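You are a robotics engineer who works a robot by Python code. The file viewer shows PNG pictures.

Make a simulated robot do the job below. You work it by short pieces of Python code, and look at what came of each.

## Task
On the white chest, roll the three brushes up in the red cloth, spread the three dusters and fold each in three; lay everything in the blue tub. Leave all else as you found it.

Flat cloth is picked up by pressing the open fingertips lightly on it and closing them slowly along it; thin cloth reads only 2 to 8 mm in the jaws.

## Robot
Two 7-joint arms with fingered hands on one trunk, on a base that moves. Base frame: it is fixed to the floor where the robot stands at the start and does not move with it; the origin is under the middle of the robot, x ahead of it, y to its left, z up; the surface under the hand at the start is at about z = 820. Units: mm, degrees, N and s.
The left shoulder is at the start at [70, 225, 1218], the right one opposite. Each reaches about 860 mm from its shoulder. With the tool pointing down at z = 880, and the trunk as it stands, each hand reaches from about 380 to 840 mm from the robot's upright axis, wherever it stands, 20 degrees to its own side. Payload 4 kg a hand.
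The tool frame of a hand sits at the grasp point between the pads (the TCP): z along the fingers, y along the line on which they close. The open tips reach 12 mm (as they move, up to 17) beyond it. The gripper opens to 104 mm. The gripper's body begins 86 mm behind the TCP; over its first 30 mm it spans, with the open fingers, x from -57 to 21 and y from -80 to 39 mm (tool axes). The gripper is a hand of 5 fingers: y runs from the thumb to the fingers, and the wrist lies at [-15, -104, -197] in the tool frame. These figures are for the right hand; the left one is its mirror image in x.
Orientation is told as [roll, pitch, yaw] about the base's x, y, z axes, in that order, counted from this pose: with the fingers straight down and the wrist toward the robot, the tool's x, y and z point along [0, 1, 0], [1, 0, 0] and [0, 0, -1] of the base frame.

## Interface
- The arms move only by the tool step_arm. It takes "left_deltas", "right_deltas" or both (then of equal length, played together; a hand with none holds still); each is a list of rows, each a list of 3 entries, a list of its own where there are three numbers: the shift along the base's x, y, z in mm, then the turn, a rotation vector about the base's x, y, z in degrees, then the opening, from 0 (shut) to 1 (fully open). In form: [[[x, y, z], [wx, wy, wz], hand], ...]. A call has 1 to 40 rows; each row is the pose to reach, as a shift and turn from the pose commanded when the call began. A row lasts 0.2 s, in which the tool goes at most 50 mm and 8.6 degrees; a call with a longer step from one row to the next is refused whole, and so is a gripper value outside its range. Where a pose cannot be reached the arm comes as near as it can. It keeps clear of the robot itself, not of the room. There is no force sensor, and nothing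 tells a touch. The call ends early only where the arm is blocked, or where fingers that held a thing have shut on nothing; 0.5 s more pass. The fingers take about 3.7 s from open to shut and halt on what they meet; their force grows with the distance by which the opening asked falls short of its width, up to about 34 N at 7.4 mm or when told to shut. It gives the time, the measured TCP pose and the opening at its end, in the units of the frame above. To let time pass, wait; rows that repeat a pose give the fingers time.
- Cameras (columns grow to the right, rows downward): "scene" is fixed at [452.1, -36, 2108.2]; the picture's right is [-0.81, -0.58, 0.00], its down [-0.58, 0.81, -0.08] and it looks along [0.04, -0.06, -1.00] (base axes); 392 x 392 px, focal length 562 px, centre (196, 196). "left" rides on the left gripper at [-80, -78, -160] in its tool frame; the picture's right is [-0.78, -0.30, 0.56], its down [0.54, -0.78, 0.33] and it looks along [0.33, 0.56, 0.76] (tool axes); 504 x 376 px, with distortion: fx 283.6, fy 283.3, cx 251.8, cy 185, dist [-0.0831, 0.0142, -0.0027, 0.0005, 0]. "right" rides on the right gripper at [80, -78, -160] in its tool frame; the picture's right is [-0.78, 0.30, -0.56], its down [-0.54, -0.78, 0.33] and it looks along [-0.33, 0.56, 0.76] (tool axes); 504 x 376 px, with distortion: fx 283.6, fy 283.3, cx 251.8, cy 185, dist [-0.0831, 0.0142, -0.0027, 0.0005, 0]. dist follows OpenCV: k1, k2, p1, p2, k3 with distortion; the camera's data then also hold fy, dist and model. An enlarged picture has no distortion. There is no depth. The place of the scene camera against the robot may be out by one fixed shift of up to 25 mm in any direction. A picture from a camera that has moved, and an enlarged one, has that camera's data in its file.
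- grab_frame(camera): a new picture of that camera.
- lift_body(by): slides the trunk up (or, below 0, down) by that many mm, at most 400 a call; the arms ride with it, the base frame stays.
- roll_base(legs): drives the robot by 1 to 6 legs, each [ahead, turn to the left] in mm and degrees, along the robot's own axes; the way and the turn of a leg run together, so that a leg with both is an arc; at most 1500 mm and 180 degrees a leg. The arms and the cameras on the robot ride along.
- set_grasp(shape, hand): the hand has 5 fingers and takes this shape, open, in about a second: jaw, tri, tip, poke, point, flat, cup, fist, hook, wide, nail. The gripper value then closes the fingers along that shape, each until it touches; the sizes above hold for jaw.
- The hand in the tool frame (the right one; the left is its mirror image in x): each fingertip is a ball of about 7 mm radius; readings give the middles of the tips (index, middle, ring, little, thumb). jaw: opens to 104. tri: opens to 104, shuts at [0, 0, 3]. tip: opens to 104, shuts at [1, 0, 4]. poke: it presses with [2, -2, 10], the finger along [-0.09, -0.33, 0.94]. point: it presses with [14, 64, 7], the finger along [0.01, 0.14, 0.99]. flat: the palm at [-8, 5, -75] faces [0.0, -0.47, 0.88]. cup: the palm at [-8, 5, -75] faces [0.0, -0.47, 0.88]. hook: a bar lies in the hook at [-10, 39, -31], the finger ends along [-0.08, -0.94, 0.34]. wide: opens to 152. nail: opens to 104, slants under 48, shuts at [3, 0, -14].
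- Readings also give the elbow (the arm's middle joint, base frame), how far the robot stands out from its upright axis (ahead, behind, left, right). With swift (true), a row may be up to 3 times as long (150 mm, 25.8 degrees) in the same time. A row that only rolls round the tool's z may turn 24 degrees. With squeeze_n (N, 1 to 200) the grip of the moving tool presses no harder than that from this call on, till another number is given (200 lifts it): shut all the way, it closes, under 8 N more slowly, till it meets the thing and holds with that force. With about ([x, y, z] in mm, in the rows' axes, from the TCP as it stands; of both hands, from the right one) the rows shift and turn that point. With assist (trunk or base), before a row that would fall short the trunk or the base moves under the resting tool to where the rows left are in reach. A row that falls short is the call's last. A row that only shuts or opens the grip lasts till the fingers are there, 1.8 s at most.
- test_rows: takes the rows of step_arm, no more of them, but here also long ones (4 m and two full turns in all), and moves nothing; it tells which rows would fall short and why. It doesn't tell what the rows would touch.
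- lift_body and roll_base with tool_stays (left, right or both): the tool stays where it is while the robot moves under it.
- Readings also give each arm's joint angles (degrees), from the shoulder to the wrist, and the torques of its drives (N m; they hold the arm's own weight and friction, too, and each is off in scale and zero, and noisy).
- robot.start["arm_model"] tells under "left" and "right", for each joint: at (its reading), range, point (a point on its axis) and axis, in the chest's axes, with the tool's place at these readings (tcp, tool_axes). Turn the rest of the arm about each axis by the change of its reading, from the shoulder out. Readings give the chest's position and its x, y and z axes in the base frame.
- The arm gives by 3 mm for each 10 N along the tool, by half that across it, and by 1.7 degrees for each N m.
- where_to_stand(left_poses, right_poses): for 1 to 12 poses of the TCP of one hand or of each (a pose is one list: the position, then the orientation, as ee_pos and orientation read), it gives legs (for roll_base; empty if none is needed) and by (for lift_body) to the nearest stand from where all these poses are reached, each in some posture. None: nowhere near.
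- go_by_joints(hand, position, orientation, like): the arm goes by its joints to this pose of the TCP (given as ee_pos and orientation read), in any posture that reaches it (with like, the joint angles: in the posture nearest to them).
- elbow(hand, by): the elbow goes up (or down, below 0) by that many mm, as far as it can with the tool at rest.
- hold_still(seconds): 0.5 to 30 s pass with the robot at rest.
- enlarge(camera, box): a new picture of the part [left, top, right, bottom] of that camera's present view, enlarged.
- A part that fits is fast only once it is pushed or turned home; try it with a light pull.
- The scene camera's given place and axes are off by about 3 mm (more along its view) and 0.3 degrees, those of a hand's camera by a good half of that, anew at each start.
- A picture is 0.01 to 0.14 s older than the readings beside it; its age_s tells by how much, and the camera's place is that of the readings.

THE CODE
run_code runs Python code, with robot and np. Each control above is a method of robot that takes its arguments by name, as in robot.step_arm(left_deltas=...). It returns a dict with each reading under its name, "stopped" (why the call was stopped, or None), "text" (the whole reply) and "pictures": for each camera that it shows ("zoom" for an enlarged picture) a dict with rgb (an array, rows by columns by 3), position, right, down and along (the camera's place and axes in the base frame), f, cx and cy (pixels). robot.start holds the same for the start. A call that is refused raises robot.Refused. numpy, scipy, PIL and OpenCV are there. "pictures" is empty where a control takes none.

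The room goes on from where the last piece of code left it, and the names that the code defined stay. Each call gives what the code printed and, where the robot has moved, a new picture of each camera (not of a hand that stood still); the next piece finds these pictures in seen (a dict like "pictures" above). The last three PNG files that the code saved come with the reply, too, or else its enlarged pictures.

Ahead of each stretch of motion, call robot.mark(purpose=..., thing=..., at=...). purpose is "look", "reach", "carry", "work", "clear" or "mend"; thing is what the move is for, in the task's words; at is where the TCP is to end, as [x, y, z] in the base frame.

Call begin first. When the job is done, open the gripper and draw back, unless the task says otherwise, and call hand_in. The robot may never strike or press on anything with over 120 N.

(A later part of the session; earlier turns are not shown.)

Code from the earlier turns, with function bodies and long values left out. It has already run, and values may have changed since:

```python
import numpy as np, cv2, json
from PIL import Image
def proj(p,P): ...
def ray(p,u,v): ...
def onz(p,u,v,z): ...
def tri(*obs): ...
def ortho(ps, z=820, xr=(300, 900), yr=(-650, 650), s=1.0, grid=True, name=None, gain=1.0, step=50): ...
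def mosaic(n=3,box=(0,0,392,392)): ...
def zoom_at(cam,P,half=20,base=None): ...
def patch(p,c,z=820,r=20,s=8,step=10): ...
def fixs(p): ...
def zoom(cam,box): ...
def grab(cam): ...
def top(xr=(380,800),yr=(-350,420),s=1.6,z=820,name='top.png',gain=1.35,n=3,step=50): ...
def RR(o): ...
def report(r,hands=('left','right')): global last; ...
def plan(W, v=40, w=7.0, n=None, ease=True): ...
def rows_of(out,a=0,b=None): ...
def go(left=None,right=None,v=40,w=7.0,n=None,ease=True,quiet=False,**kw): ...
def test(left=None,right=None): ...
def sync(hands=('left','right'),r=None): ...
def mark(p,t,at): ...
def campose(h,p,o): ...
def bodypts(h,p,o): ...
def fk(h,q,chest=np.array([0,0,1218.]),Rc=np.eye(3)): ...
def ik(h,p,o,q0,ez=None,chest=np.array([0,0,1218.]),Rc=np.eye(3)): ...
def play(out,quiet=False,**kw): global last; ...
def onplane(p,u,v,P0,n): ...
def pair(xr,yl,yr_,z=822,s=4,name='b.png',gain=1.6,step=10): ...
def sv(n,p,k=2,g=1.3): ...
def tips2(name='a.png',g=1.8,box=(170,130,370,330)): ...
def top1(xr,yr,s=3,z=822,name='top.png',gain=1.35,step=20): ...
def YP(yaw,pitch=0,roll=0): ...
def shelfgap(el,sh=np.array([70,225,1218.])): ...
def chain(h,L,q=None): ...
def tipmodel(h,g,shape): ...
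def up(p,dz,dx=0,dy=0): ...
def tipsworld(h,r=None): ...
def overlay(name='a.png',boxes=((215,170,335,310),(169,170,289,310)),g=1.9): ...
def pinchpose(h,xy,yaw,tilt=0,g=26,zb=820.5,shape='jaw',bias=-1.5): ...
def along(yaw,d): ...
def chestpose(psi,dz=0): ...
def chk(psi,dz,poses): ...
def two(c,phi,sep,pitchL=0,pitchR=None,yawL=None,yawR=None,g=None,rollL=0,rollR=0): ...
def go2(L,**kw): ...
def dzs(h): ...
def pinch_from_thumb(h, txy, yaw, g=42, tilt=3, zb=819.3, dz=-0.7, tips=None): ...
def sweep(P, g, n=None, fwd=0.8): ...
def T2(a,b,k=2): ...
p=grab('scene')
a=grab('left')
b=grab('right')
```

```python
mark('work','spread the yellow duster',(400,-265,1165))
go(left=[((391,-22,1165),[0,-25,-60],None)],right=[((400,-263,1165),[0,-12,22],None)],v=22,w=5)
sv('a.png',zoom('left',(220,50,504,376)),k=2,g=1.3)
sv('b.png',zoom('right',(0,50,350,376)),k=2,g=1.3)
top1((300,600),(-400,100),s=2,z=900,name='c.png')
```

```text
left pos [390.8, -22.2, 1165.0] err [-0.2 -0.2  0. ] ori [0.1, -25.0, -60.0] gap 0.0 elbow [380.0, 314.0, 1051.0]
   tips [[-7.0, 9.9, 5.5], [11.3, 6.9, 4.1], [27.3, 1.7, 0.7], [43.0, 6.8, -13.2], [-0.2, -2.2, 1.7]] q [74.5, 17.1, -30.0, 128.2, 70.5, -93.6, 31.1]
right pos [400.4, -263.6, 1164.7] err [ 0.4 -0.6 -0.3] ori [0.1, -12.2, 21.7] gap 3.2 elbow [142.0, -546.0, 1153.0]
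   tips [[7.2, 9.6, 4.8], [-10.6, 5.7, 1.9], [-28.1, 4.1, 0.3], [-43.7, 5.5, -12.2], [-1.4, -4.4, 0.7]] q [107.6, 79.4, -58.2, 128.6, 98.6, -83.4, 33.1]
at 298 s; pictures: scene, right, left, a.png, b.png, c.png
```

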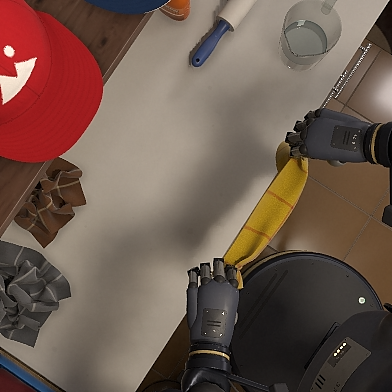

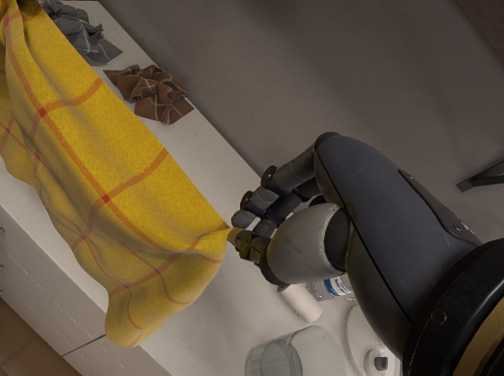

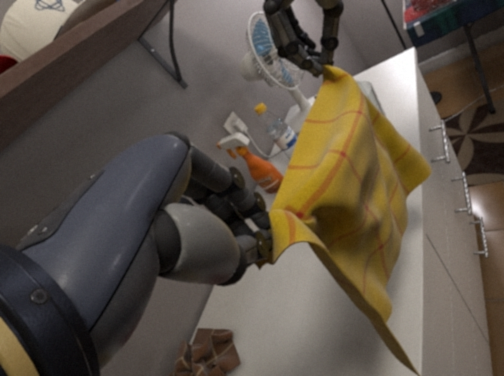

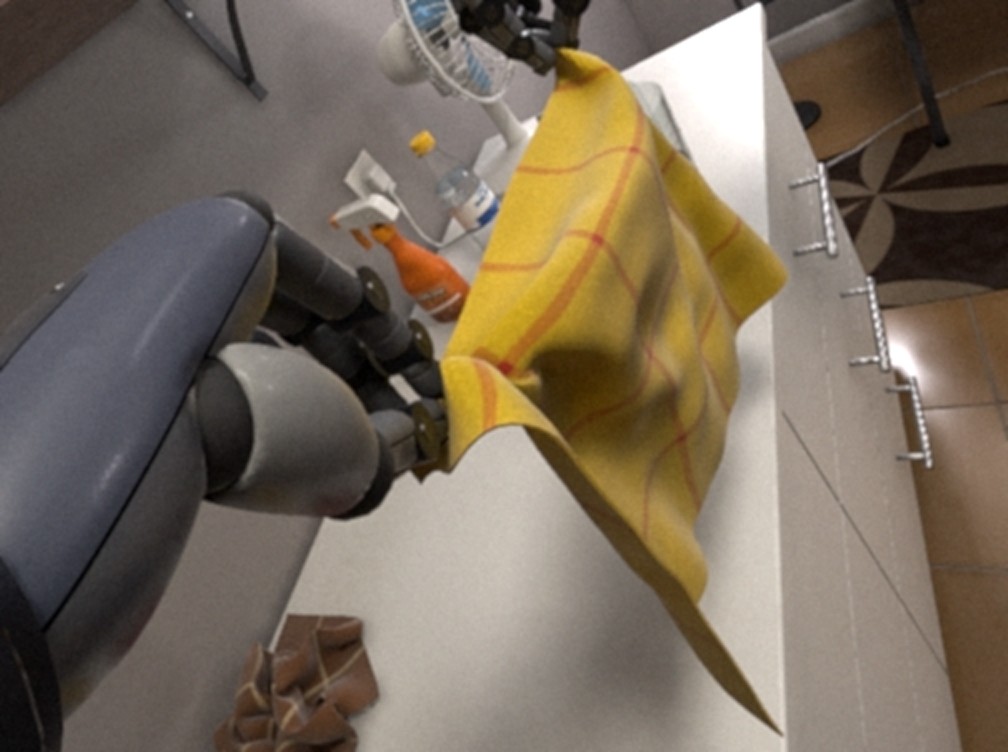

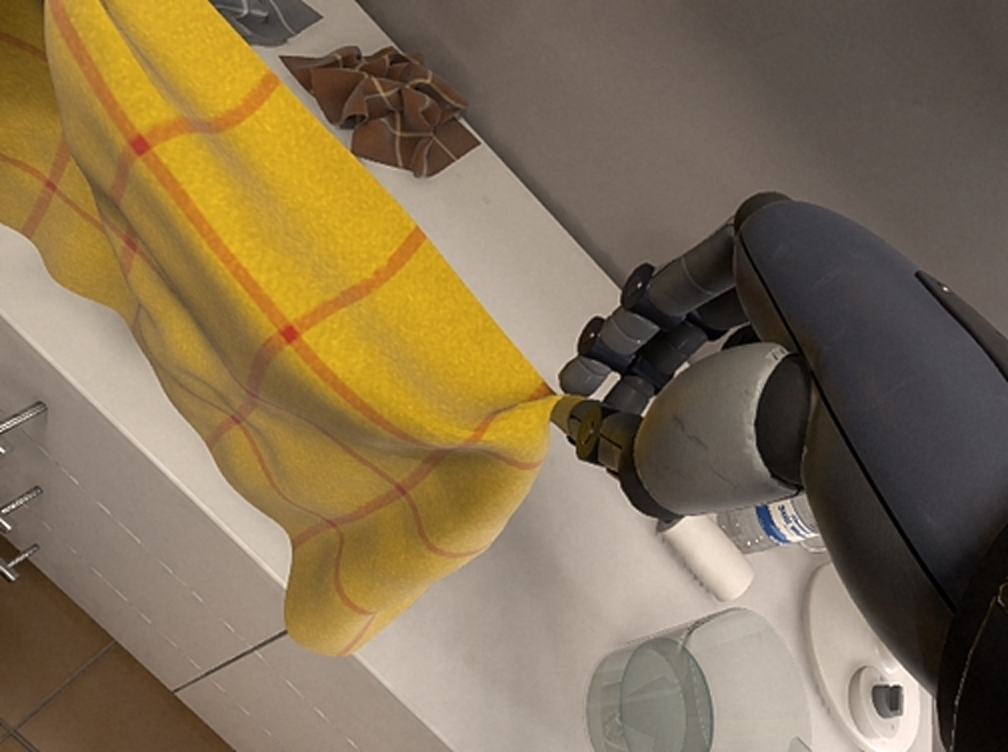

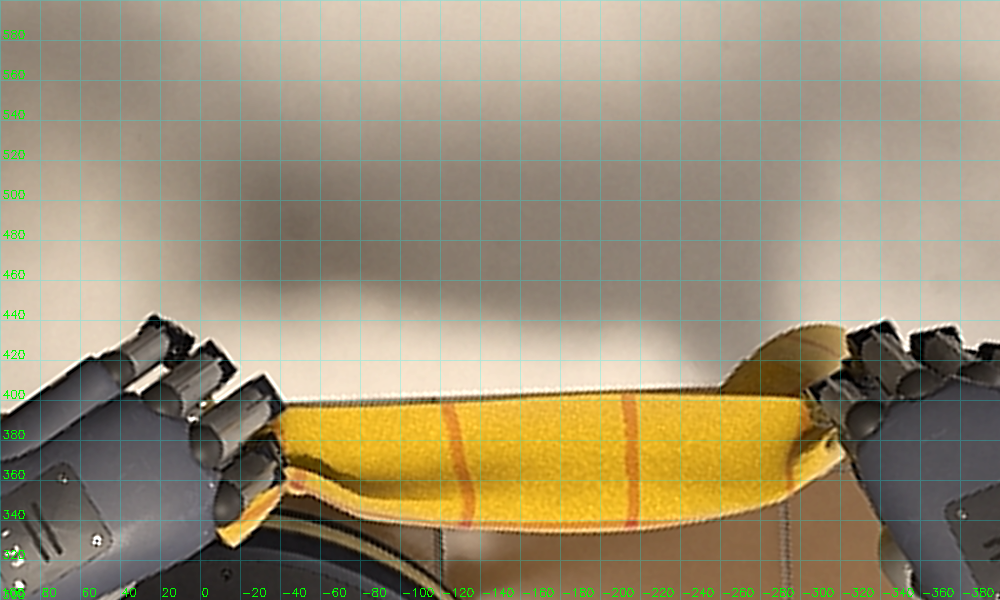

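```python
def T2(c,pl=-25,pr=-14,yl=-60,yr=28,sep=241,phi=2,g=None): return two(c,phi,sep,pl,pr,yawL=yl,yawR=yr,g=g)
mark('work','spread the yellow duster',(450,-250,1045))
go2([T2((398,-222,1160)),T2((405,-205,1110)),T2((445,-125,1050))],v=22)
sv('a.png',zoom('left',(220,50,504,376)),k=2,g=1.3)
sv('b.png',zoom('right',(0,50,350,376)),k=2,g=1.3)
top1((300,600),(-400,100),s=2,z=830,name='c.png')
```

```text
left pos [441.1, -4.5, 1050.4] err [0.3 0.1 0.4] ori [0.0, -25.1, -60.0] gap 0.0 elbow [322.0, 398.0, 993.0]
   tips [[-6.9, 8.7, 5.1], [11.3, 6.9, 4.1], [27.3, 1.7, 0.7], [43.0, 6.8, -13.2], [-0.2, -2.2, 1.7]] q [60.5, 33.7, -41.9, 129.4, 65.5, -70.1, 20.3]
right pos [449.3, -245.1, 1050.1] err [0.1 0.3 0.1] ori [0.2, -13.9, 27.7] gap 3.1 elbow [127.0, -550.0, 1127.0]
   tips [[7.2, 9.6, 4.8], [-10.6, 5.7, 1.9], [-28.1, 4.1, 0.3], [-43.7, 5.5, -12.2], [-1.4, -4.4, 0.7]] q [90.5, 83.6, -68.4, 133.3, 83.9, -59.4, 27.5]
at 303 s; pictures: scene, right, left, a.png, b.png, c.png
```

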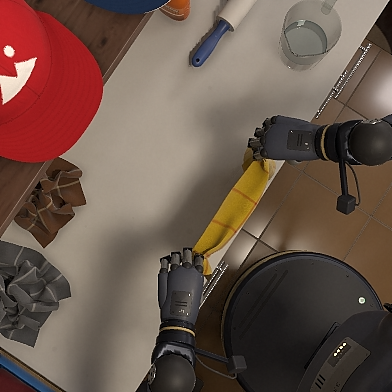

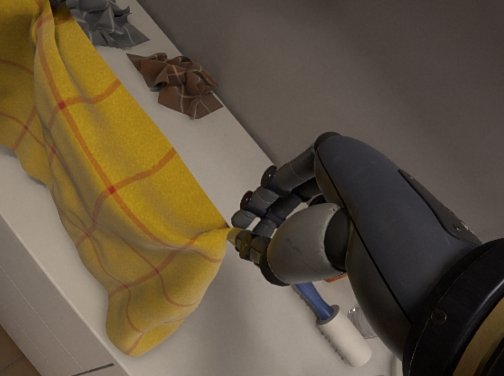

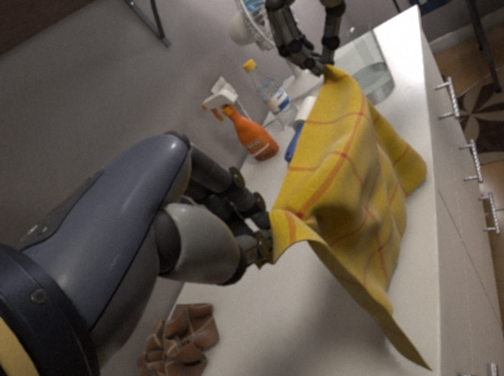

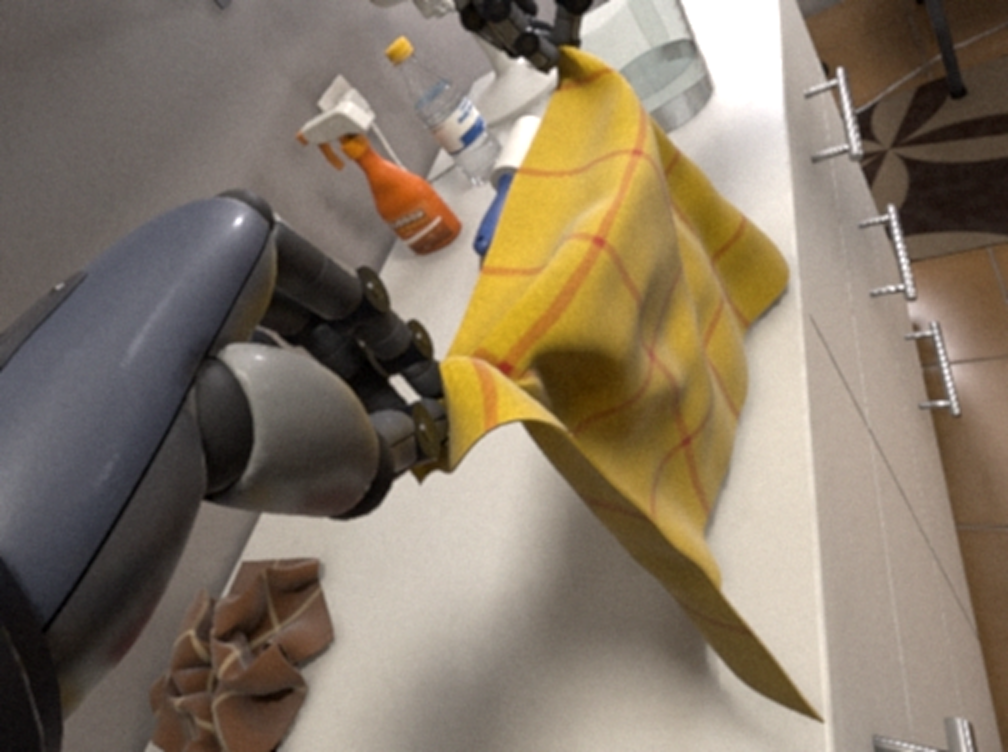

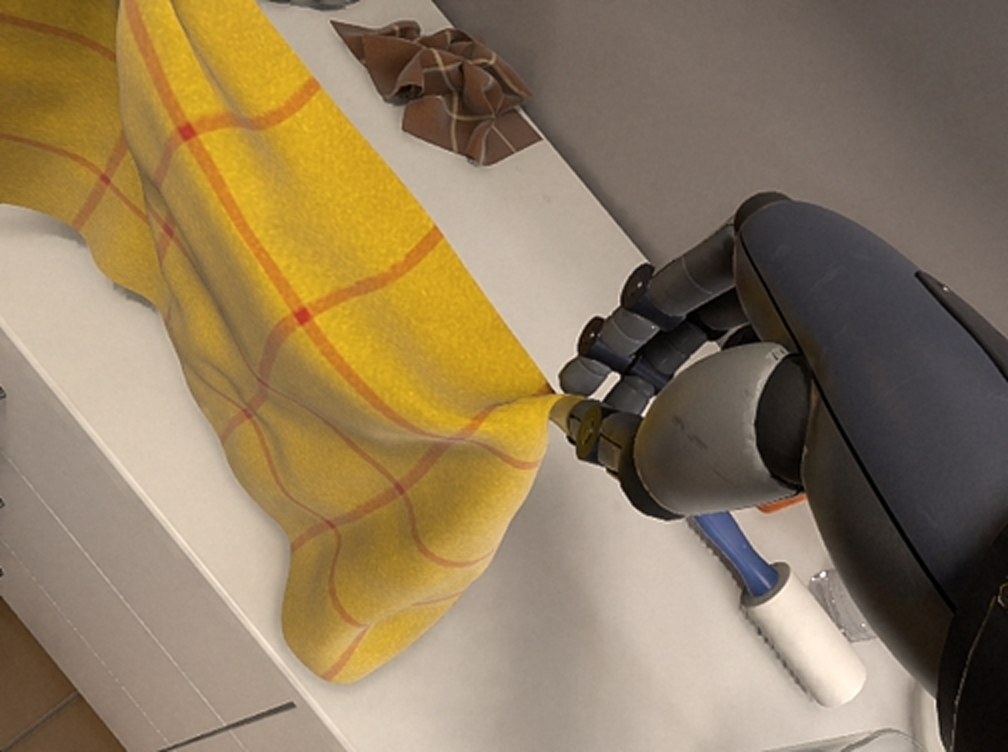

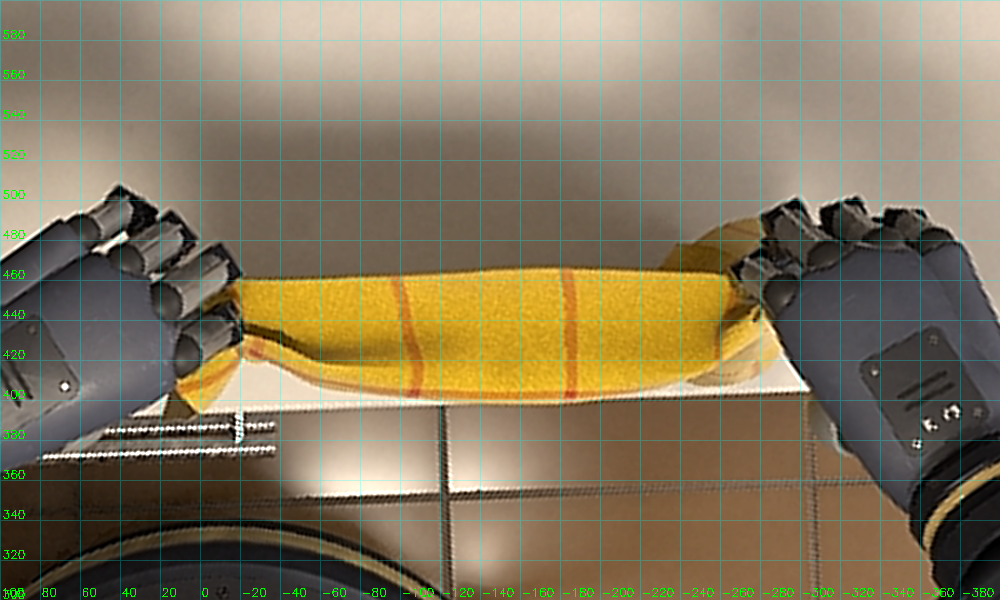

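```python
mark('work','spread the yellow duster',(520,-130,960))
go2([T2((462,-70,1018)),T2((520,-10,962))],v=20)
sv('a.png',zoom('left',(220,50,504,376)),k=2,g=1.3)
sv('b.png',zoom('right',(0,50,350,376)),k=2,g=1.3)
top1((340,640),(-300,200),s=2,z=830,name='c.png')
```

```text
left pos [516.1, 110.2, 961.7] err [ 0.3 -0.2 -0.3] ori [0.0, -25.0, -60.0] gap 0.0 elbow [236.0, 468.0, 967.0]
   tips [[-6.9, 8.7, 5.1], [11.3, 6.9, 4.1], [27.3, 1.7, 0.7], [43.0, 6.8, -13.2], [-0.2, -2.2, 1.7]] q [43.8, 49.1, -34.8, 115.8, 82.9, -55.2, -13.6]
right pos [524.0, -130.3, 961.5] err [-0.2  0.1 -0.5] ori [0.2, -14.0, 27.7] gap 3.1 elbow [265.0, -492.0, 1101.0]
   tips [[7.2, 9.6, 4.8], [-10.6, 5.7, 1.9], [-28.1, 4.1, 0.3], [-43.7, 5.5, -12.2], [-1.4, -4.4, 0.7]] q [84.1, 57.5, -81.2, 125.5, 53.3, -57.4, 49.7]
at 306 s; pictures: scene, right, left, a.png, b.png, c.png
```

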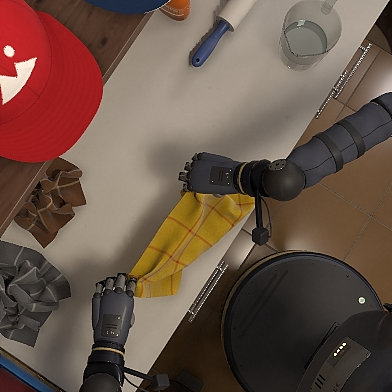

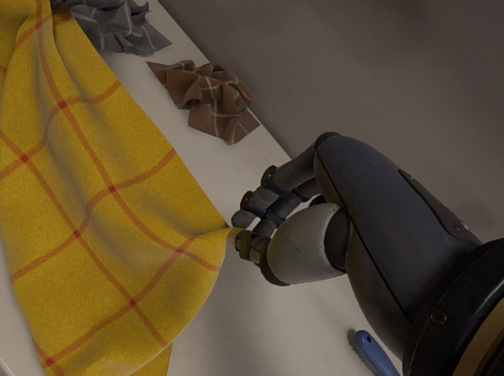

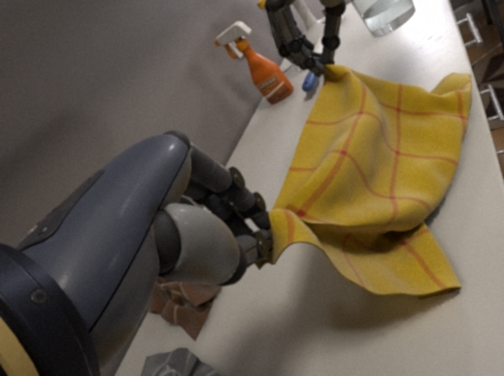

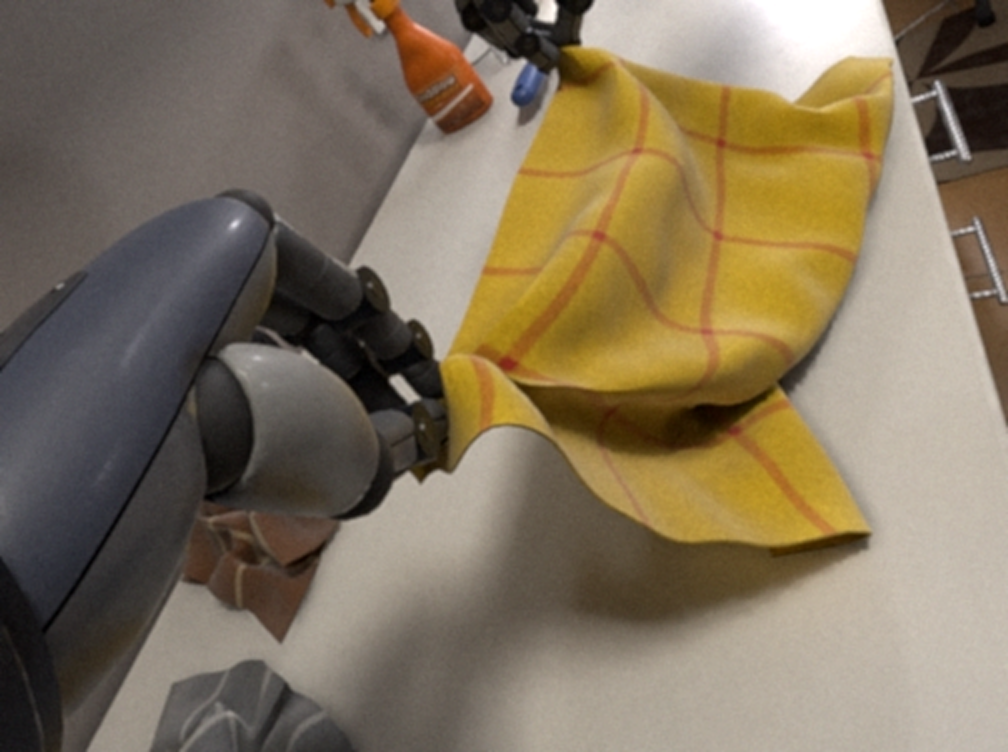

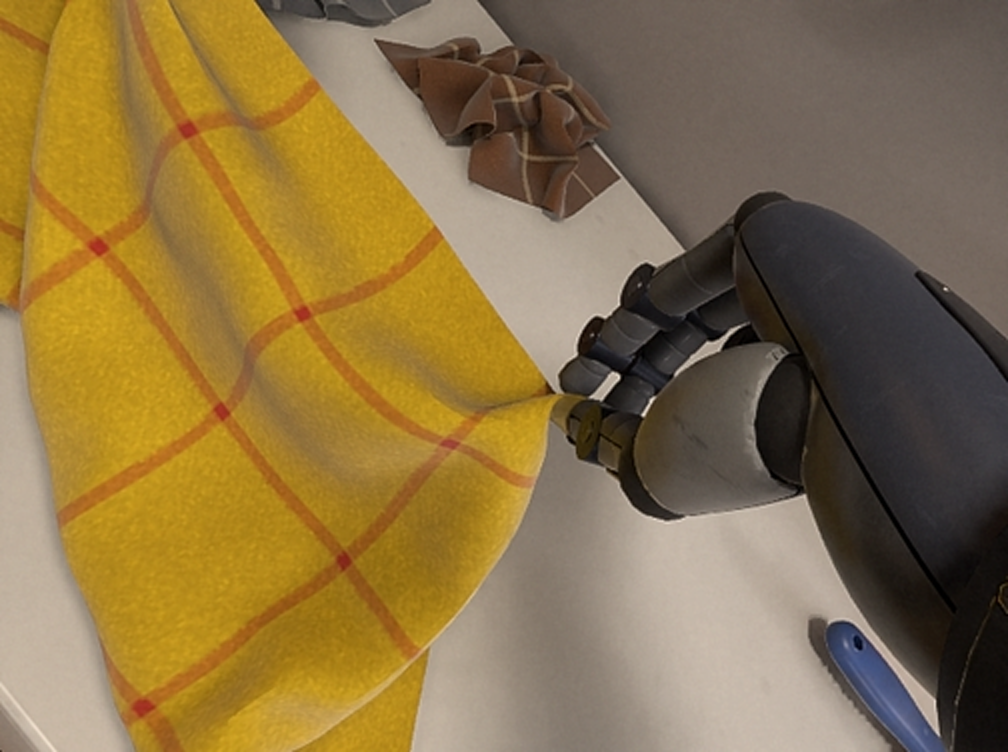

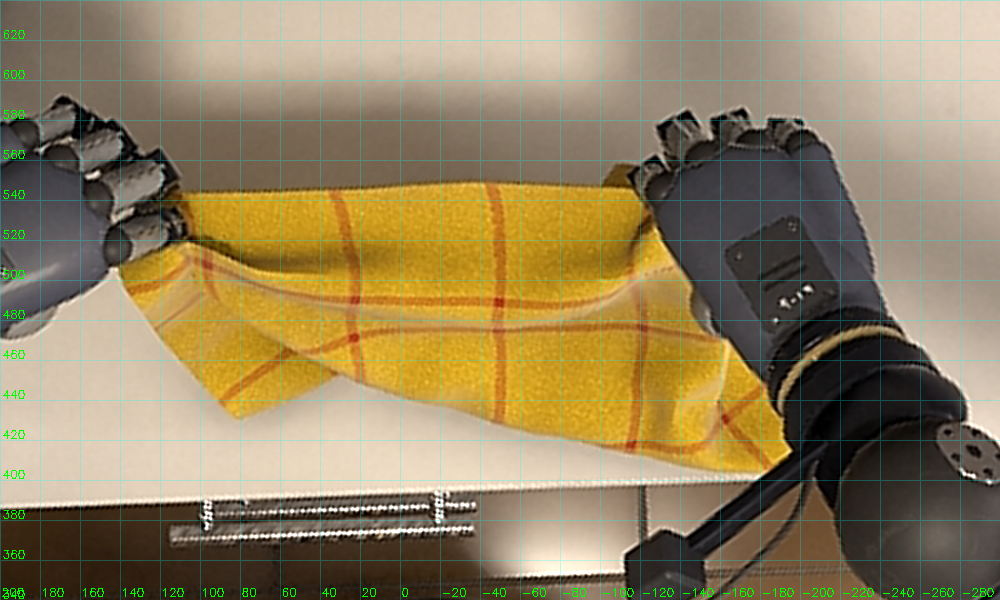

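```python
sv('a.png',zoom('left',(380,220,490,320)),k=2,g=1.4)
sv('b.png',zoom('left',(380,40,490,140)),k=2,g=1.4)
sv('c.png',zoom('right',(0,220,200,376)),k=2,g=1.4)
```

```text
at 306 s; pictures: a.png, b.png, c.png
```

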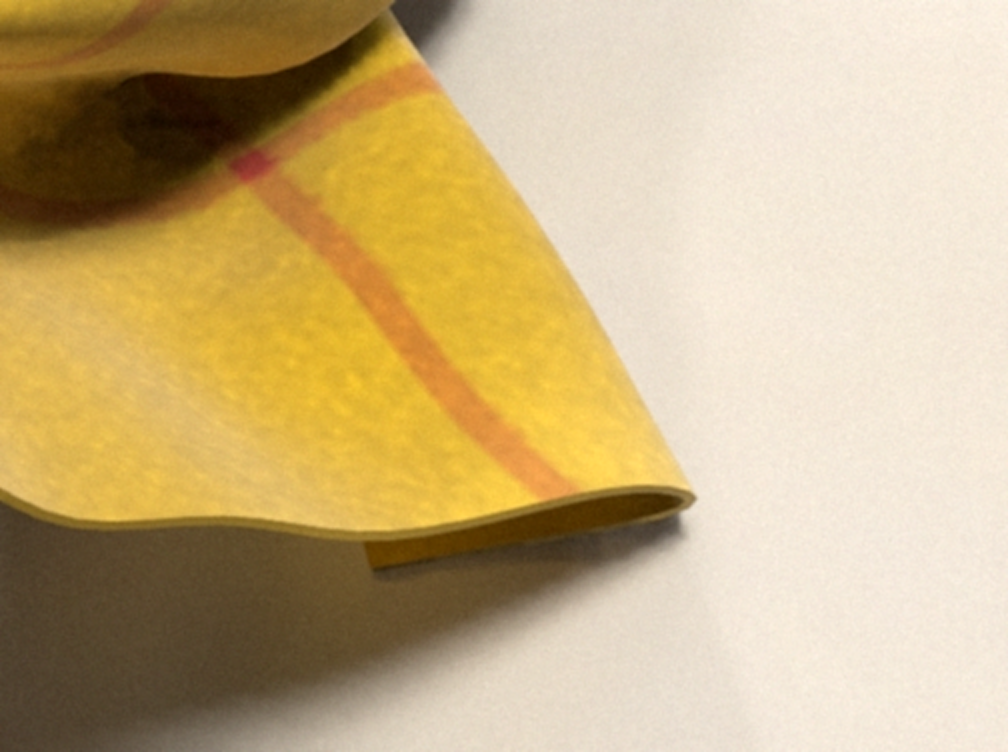

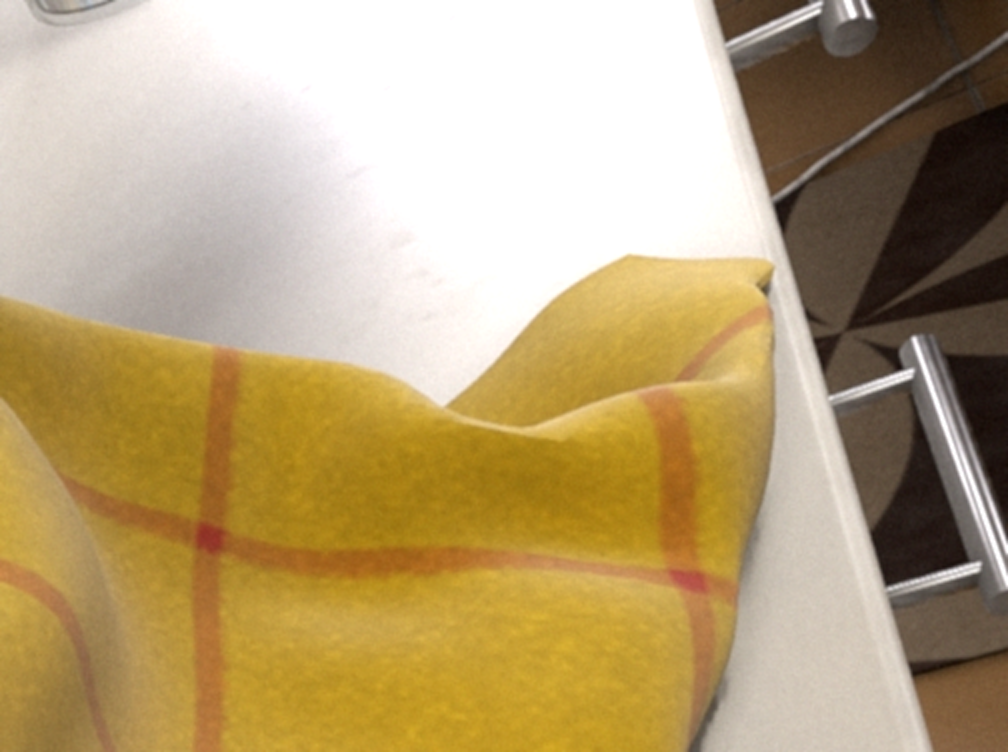

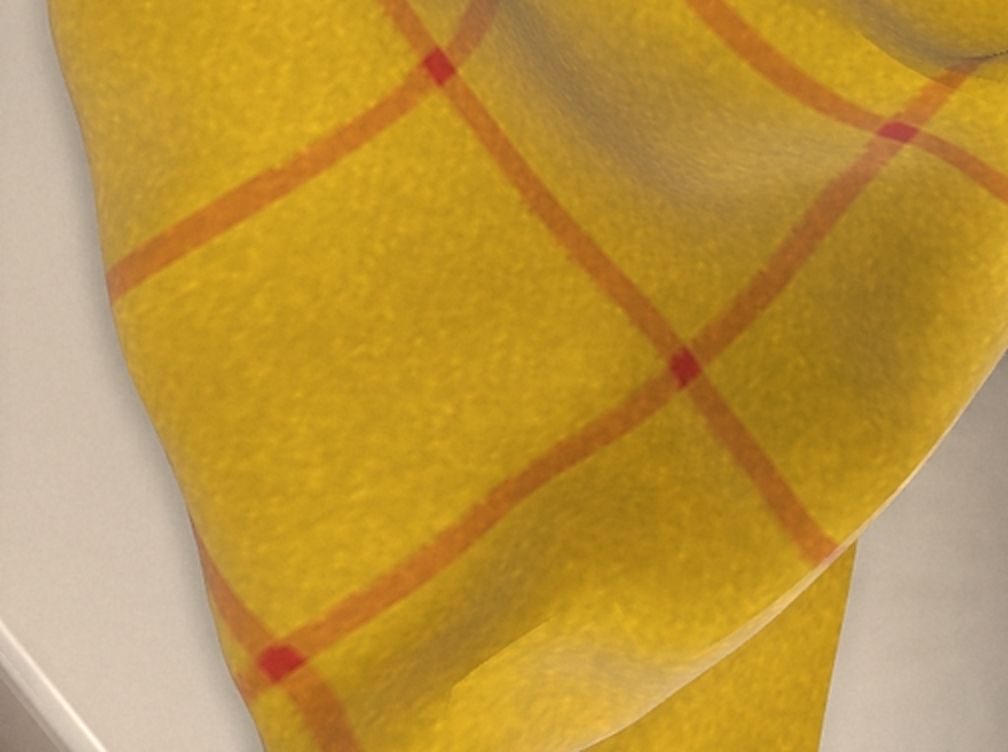

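```python
pl=zoom('left',(380,220,490,320))
for n,(u,v,z) in dict(corner=(372,570,823),fold=(694,500,828),stripe3=(555,493,835),cross=(252,165,835)).items():
    print(n,onz(pl,u,v,z).round())
L=zoom('left',(220,50,504,376)); R_=zoom('right',(0,50,350,376))
print(L['rgb'].shape,R_['rgb'].shape)
pts={'a1':((598,237),(186,131)),'a2':((638,150),(303,314)),'b1':((707,331),(99,246)),'b2':((718,236),(222,411)),'b3':((722,143),(344,561)),'c3':((871,157),(143,707)),'t1':((485,271),(316,88)),'t2':((520,171),(440,236))}
X={}
for k,(a,b) in pts.items():
    X[k],e=tri((L,a[0]/2,a[1]/2),(R_,b[0]/2,b[1]/2)); print(k,X[k].round(),e)
for a,b in [('a1','a2'),('t1','a1'),('t2','a2'),('a2','b2'),('b1','b2'),('b2','b3'),('b3','c3')]: print(a,b,np.linalg.norm(X[a]-X[b]).round(1))
```

```text
corner [426. 138. 823.]
fold [382. 117. 828.]
stripe3 [398. 122. 835.]
cross [441.  64. 835.]
(376, 504, 3) (376, 504, 3)
a1 [485.  16. 938.] [1.6, 1.6]
a2 [484. -50. 929.] [2.3, 2.3]
b1 [468.  20. 878.] [2.6, 2.6]
b2 [473. -49. 867.] [2.5, 2.5]
b3 [ 473. -119.  872.] [2.5, 2.5]
c3 [ 416. -115.  836.] [3.0, 3.0]
t1 [534.  24. 944.] [1.4, 1.4]
t2 [538. -47. 944.] [1.6, 1.6]
a1 a2 66.3
t1 a1 50.1
t2 a2 55.8
a2 b2 62.8
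b1 b2 70.1
b2 b3 69.4
b3 c3 67.7
at 306 s; pictures: 430_zoom.png, 431_zoom.png, 432_zoom.png
```

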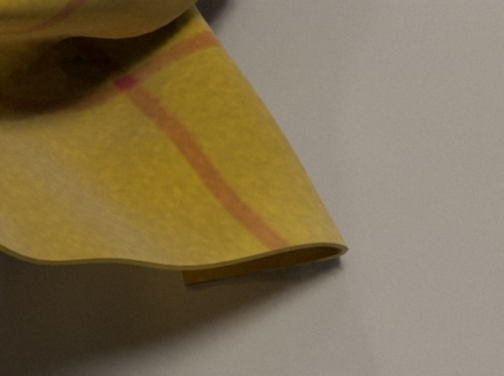

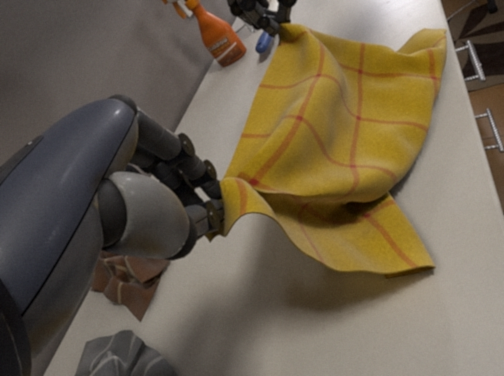

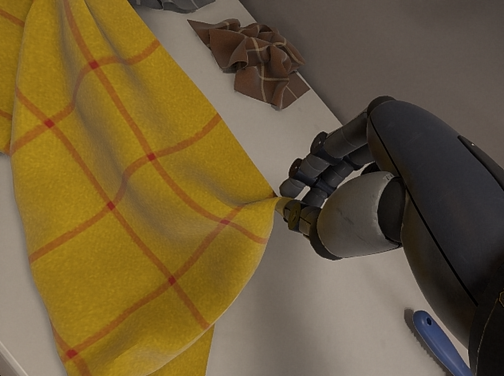

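```python
for n,(u,v,z) in dict(corner=(372,570,823),fold=(694,500,828),stripe3=(555,493,835),cross=(252,165,835)).items():
    print(n,onz(pl,u/2,v/2,z).round())
pr=zoom('left',(380,40,490,140))
for n,(u,v,z) in dict(c=(630,255,823),fold=(772,265,828),s=(450,403,823)).items():
    print(n,onz(pr,u/2,v/2,z).round())
print(onz(R_,428/2,650/2,823),onz(R_,411/2,750/2,823))
sv('c.png',zoom('scene',(120,160,280,320)),k=2,g=1.3)
```

```text
corner [458.  89. 823.]
fold [426.  79. 828.]
stripe3 [437.  83. 835.]
cross [469.  41. 835.]
c [ 420. -238.  823.]
fold [ 399. -208.  828.]
s [ 450. -210.  823.]
[ 500.86866756 -172.40942748  823.        ] [ 473.84607129 -193.95853697  823.        ]
at 306 s; pictures: c.png
```

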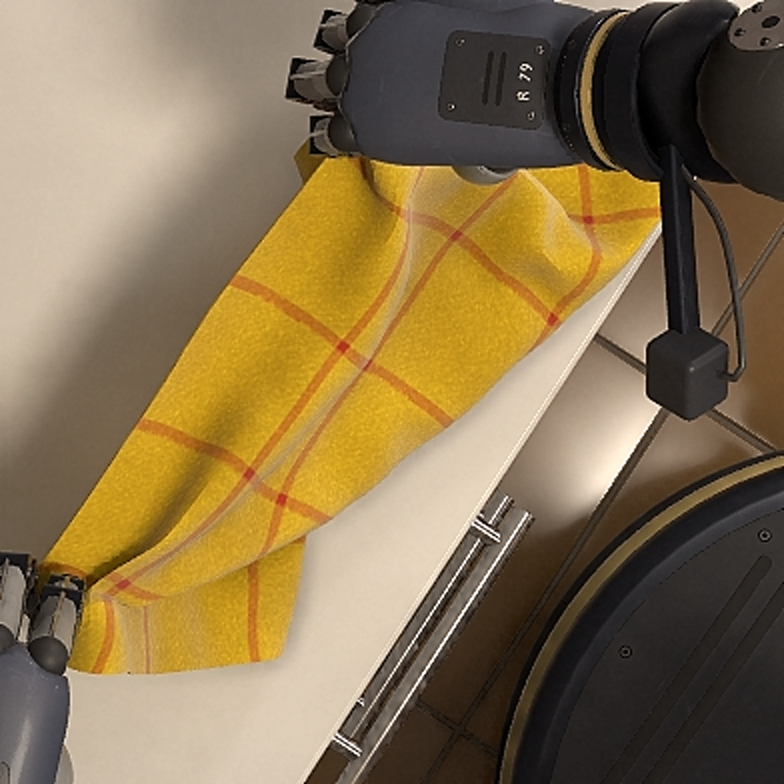

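```python
mark('mend','spread the yellow duster',(400,60,1062))
go(left=[((470,85,1040),None,None),((400,60,1062),None,None)],right=[((490,-155,1035),None,None),((450,-176,1055),None,None)],v=24)
sv('a.png',zoom('left',(220,50,504,376)),k=2,g=1.3)
sv('b.png',grab('right'),k=2,g=1.3)
top1((300,600),(-300,200),s=2,z=830,name='c.png')
```

```text
left pos [400.3, 59.6, 1062.2] err [ 0.3 -0.4  0.2] ori [0.2, -25.1, -60.0] gap 0.0 elbow [272.0, 464.0, 1010.0]
   tips [[-6.5, 9.5, 4.9], [11.3, 6.9, 4.1], [27.3, 1.7, 0.7], [43.0, 6.8, -13.2], [-0.2, -2.2, 1.7]] q [57.9, 47.9, -33.1, 138.2, 77.9, -67.9, 19.3]
right pos [450.5, -175.7, 1055.3] err [0.5 0.3 0.3] ori [0.1, -14.0, 27.7] gap 3.1 elbow [198.0, -529.0, 1138.0]
   tips [[7.2, 9.6, 4.8], [-10.6, 5.7, 1.9], [-28.1, 4.1, 0.3], [-43.7, 5.5, -12.2], [-1.4, -4.4, 0.7]] q [96.8, 70.6, -72.9, 136.0, 75.2, -65.4, 43.9]
at 311 s; pictures: scene, right, left, a.png, b.png, c.png
```

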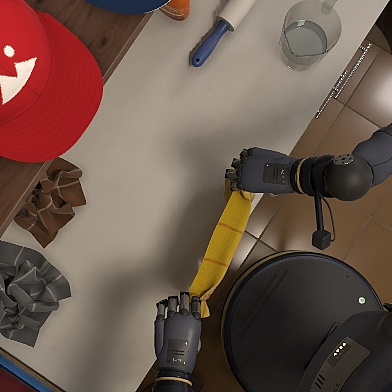

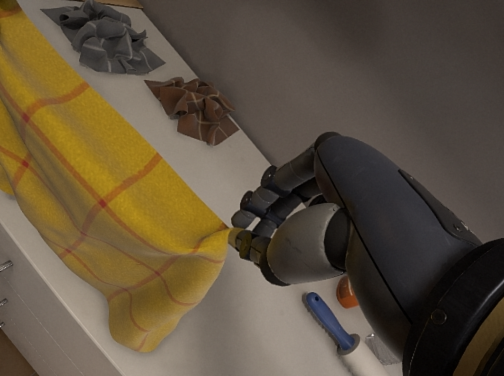

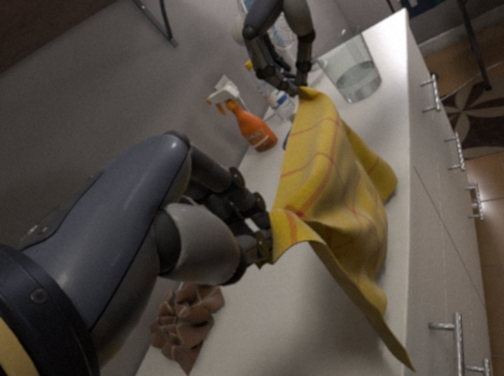

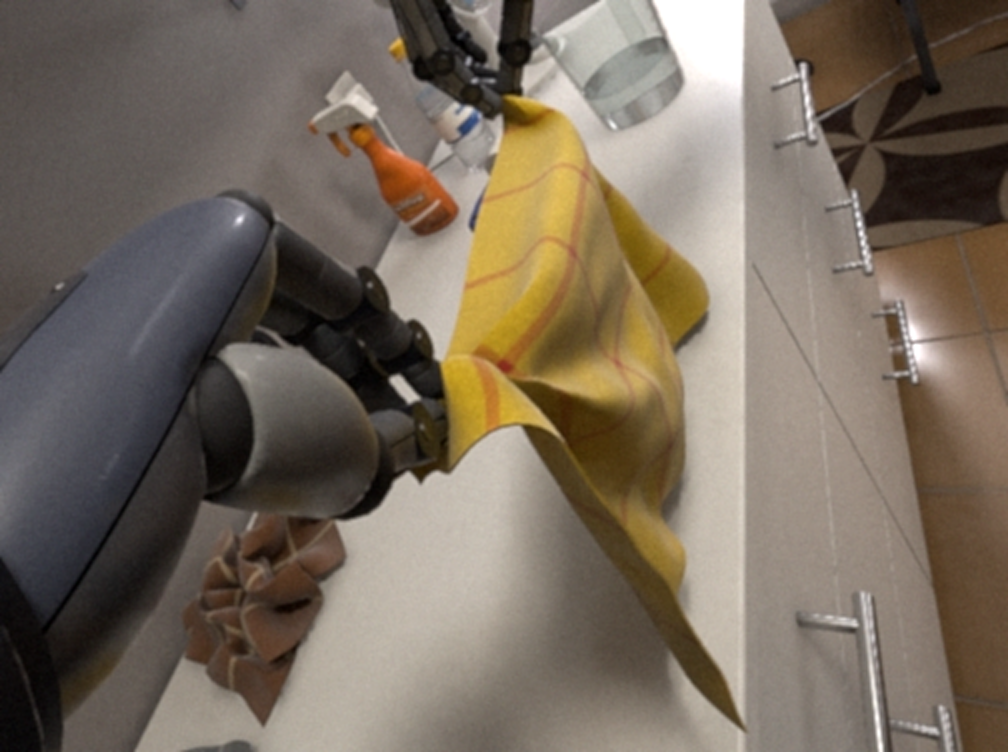

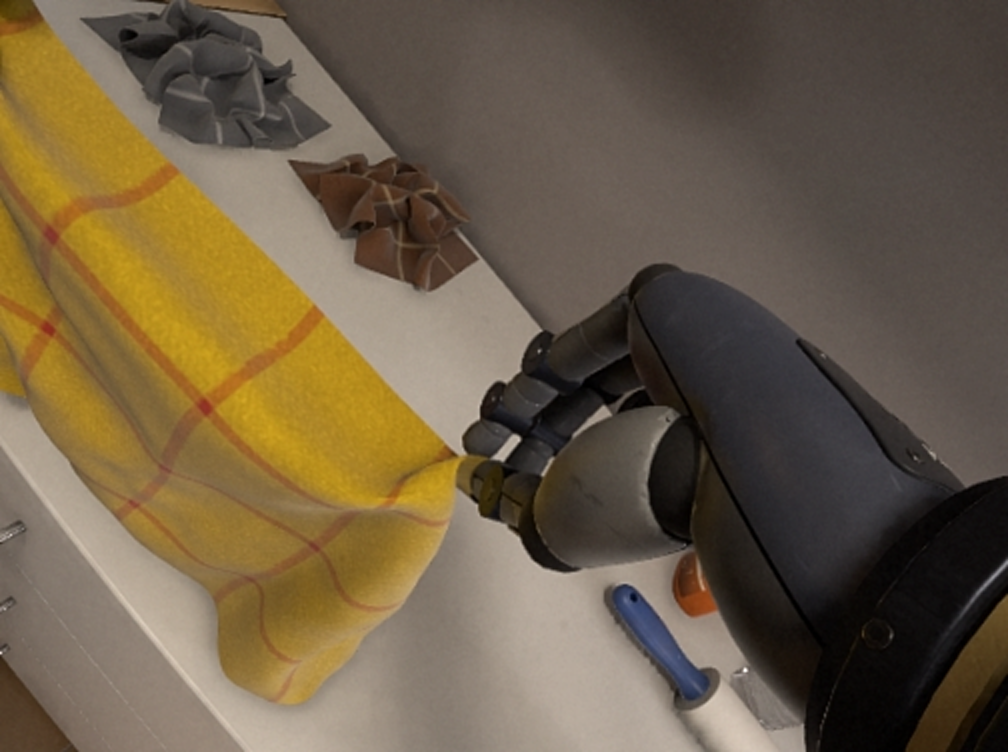

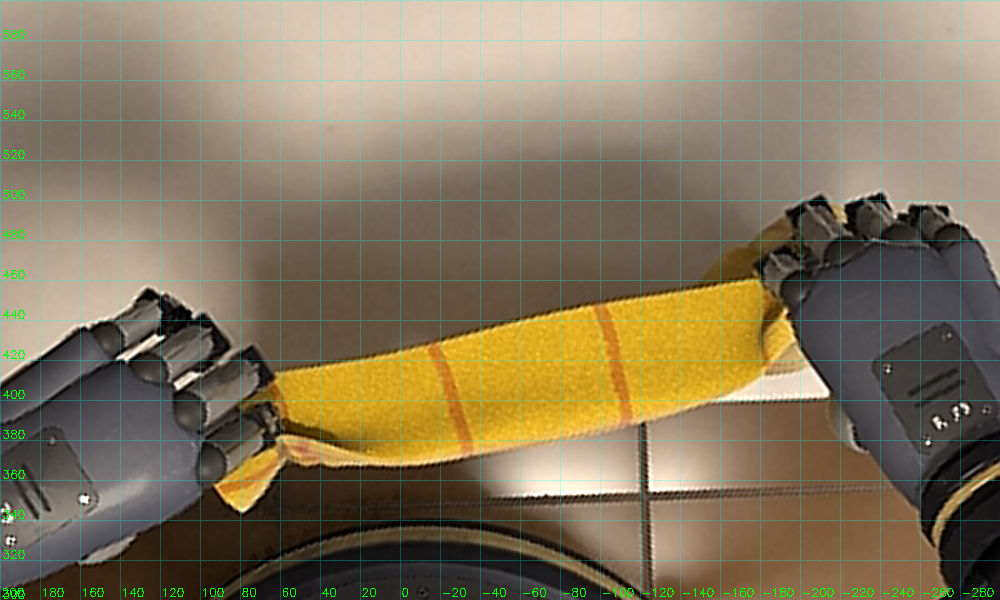

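```python
mark('work','spread the yellow duster',(560,62,860))
go(left=[((366,62,1072),None,None),((372,62,1025),None,None),((455,62,930),None,None),((560,62,860),None,None)],
   right=[((385,-178,1075),None,None),((388,-178,1028),None,None),((468,-178,930),None,None),((570,-178,860),None,None)],v=[20,20,28,28])
sv('a.png',grab('left'),k=2,g=1.3)
sv('b.png',grab('right'),k=2,g=1.3)
top1((330,650),(-330,200),s=2,z=824,name='c.png')
```

```text
['right hand out of reach, approached as far as the arm can: row 4 (row 4: joint 4 at its end (1 is at the shoulder); short by 8.0 mm and 0.0 degrees)']
left pos [366.4, 61.7, 1071.6] err [-193.6   -0.3  211.6] ori [0.1, -25.0, -60.0] gap 0.0 elbow [268.0, 471.0, 1020.0]
   tips [[-6.5, 9.5, 4.9], [11.3, 6.9, 4.1], [27.3, 1.7, 0.7], [43.0, 6.8, -13.2], [-0.2, -2.2, 1.7]] q [59.5, 49.6, -30.7, 143.8, 79.9, -69.6, 25.1]
right pos [393.6, -178.4, 1075.9] err [-176.4   -0.4  215.9] ori [0.0, -13.7, 28.2] gap 3.1 elbow [170.0, -539.0, 1145.0]
   tips [[7.2, 9.6, 4.8], [-10.6, 5.7, 1.9], [-28.1, 4.1, 0.3], [-43.7, 5.5, -12.2], [-1.4, -4.4, 0.7]] q [101.2, 75.2, -67.3, 143.7, 83.7, -70.2, 46.6]
Traceback (most recent call last):
  File "code94", line 2, in <module>
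    go(left=[((366,62,1072),None,None),((372,62,1025),None,None),((455,62,930),None,None),((560,62,860),None,None)],
    ~~^^^^^^^^^^^^^^^^^^^^^^^^^^^^^^^^^^^^^^^^^^^^^^^^^^^^^^^^^^^^^^^^^^^^^^^^^^^^^^^^^^^^^^^^^^^^^^^^^^^^^^^^^^^^^^
  File "code6", line 75, in go
    return play(plan(W,v,w,n,ease),quiet,**kw)
  File "code21", line 11, in play
    r2=dict(r); r2['stopped']=None; report(r2,list(out)); sync(list(out),r); raise RuntimeError('stopped')
                                                                             ^^^^^^^^^^^^^^^^^^^^^^^^^^^^^
RuntimeError: stopped
at 314 s; pictures: scene, right, left
```

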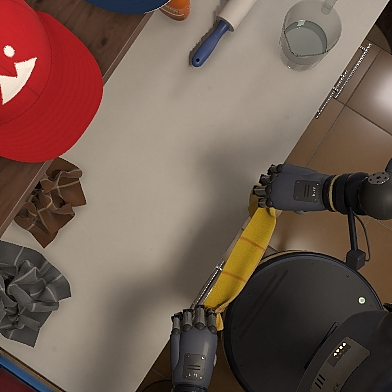

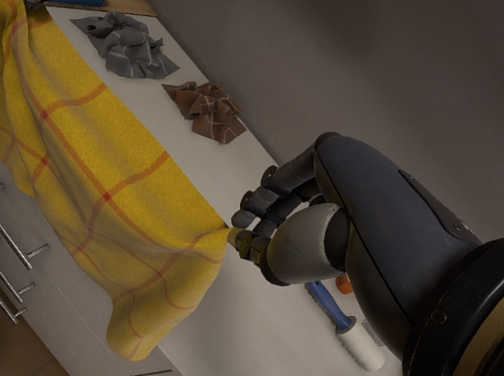

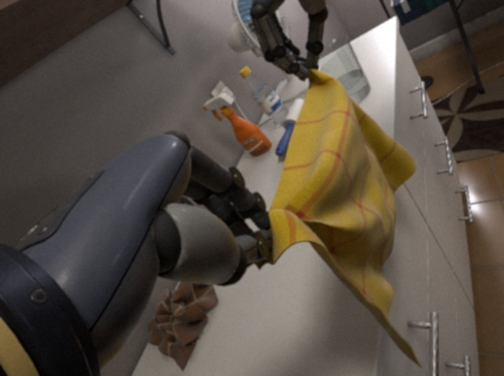

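```python
go(left=[((376,62,1028),None,None),((455,62,930),None,None),((560,62,860),None,None)],
   right=[((404,-177,1030),None,None),((475,-177,930),None,None),((570,-178,860),None,None)],v=[20,28,28])
sv('a.png',grab('left'),k=2,g=1.3)
sv('b.png',grab('right'),k=2,g=1.3)
top1((330,650),(-330,200),s=2,z=824,name='c.png')
```

```text
['right hand out of reach, approached as far as the arm can: row 1 (row 1: joint 4 at its end (1 is at the shoulder); short by 5.0 mm and 0.0 degrees)']
left pos [368.3, 61.3, 1064.5] err [-191.7   -0.7  204.5] ori [0.1, -25.0, -60.0] gap 0.0 elbow [265.0, 472.0, 1015.0]
   tips [[-6.0, 9.3, 5.2], [11.3, 6.9, 4.1], [27.3, 1.7, 0.7], [43.0, 6.8, -13.2], [-0.2, -2.2, 1.7]] q [58.1, 49.9, -31.2, 143.9, 78.8, -68.8, 24.3]
right pos [394.8, -178.4, 1071.7] err [-175.2   -0.4  211.7] ori [0.0, -13.7, 28.2] gap 3.1 elbow [170.0, -539.0, 1143.0]
   tips [[7.2, 9.6, 4.8], [-10.6, 5.7, 1.9], [-28.1, 4.1, 0.3], [-43.7, 5.5, -12.2], [-1.4, -4.4, 0.7]] q [100.5, 75.4, -67.7, 143.9, 82.8, -69.6, 46.6]
Traceback (most recent call last):
  File "code95", line 1, in <module>
    go(left=[((376,62,1028),None,None),((455,62,930),None,None),((560,62,860),None,None)],
    ~~^^^^^^^^^^^^^^^^^^^^^^^^^^^^^^^^^^^^^^^^^^^^^^^^^^^^^^^^^^^^^^^^^^^^^^^^^^^^^^^^^^^^
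  File "code6", line 75, in go
    return play(plan(W,v,w,n,ease),quiet,**kw)
  File "code21", line 11, in play
    r2=dict(r); r2['stopped']=None; report(r2,list(out)); sync(list(out),r); raise RuntimeError('stopped')
                                                                             ^^^^^^^^^^^^^^^^^^^^^^^^^^^^^
RuntimeError: stopped
at 319 s; pictures: scene, right, left
```

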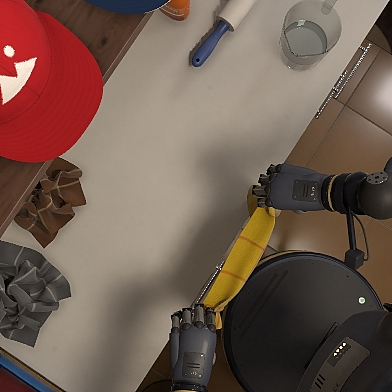

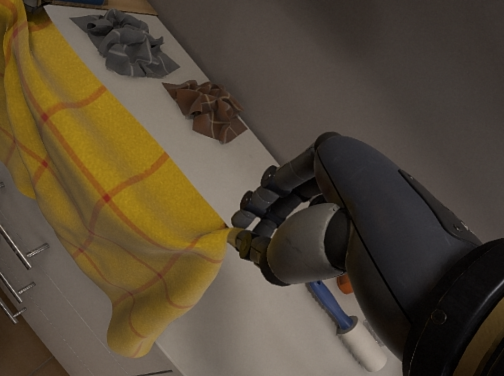

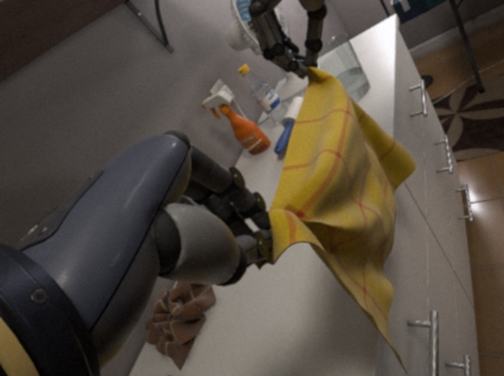

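```python
def ok_rows(out):
    N=len(next(iter(out.values()))[0]); idx=np.unique(np.linspace(0,N-1,min(N,40)).round().astype(int))
    o={h:(p[idx],q[idx],g[idx]) for h,(p,q,g) in out.items()}
    r=robot.test_rows(**rows_of(o)); good='every row is in reach' in r['text']
    if not good: print('of',len(idx),'rows:',r['text'][:700])
    return good
def go(left=None,right=None,v=40,w=7.0,n=None,ease=True,quiet=False,dry=False,**kw):
    W={h:L for h,L in(('left',left),('right',right)) if L}
    out=plan(W,v,w,n,ease); good=ok_rows(out)
    if dry: print('ok' if good else 'NOT ok'); return good
    if not good: raise RuntimeError('not in reach; nothing moved')
    return play(out,quiet,**kw)
go(left=[((384,62,1028),[0,-25,-63],None),((460,62,930),[0,-25,-60],None),((560,62,860),None,None)],
   right=[((425,-174,1032),[0,-14,34],None),((485,-177,930),None,None),((570,-178,860),None,None)],v=[20,28,28])
sv('a.png',grab('left'),k=2,g=1.3)
sv('b.png',grab('right'),k=2,g=1.3)
top1((330,650),(-330,200),s=2,z=824,name='c.png')
```

```text
left pos [557.7, 62.6, 859.2] err [-2.3  0.6 -0.8] ori [-0.3, -24.9, -59.9] gap 0.0 elbow [253.0, 422.0, 927.0]
   tips [[-6.0, 9.3, 5.2], [11.3, 6.9, 4.1], [27.3, 1.7, 0.7], [43.0, 6.8, -13.2], [-0.2, -2.2, 1.7]] q [40.8, 39.0, -45.0, 102.6, 75.8, -45.5, -22.0]
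right pos [569.9, -178.2, 860.3] err [-0.1 -0.2  0.3] ori [0.1, -13.9, 34.0] gap 3.1 elbow [247.0, -500.0, 1072.0]
   tips [[6.6, 9.8, 4.1], [-10.6, 5.7, 1.9], [-28.1, 4.1, 0.3], [-43.7, 5.5, -12.2], [-0.7, -2.6, 1.2]] q [74.7, 60.1, -87.8, 110.4, 55.7, -34.9, 30.5]
at 325 s; pictures: scene, right, left, a.png, b.png, c.png
```

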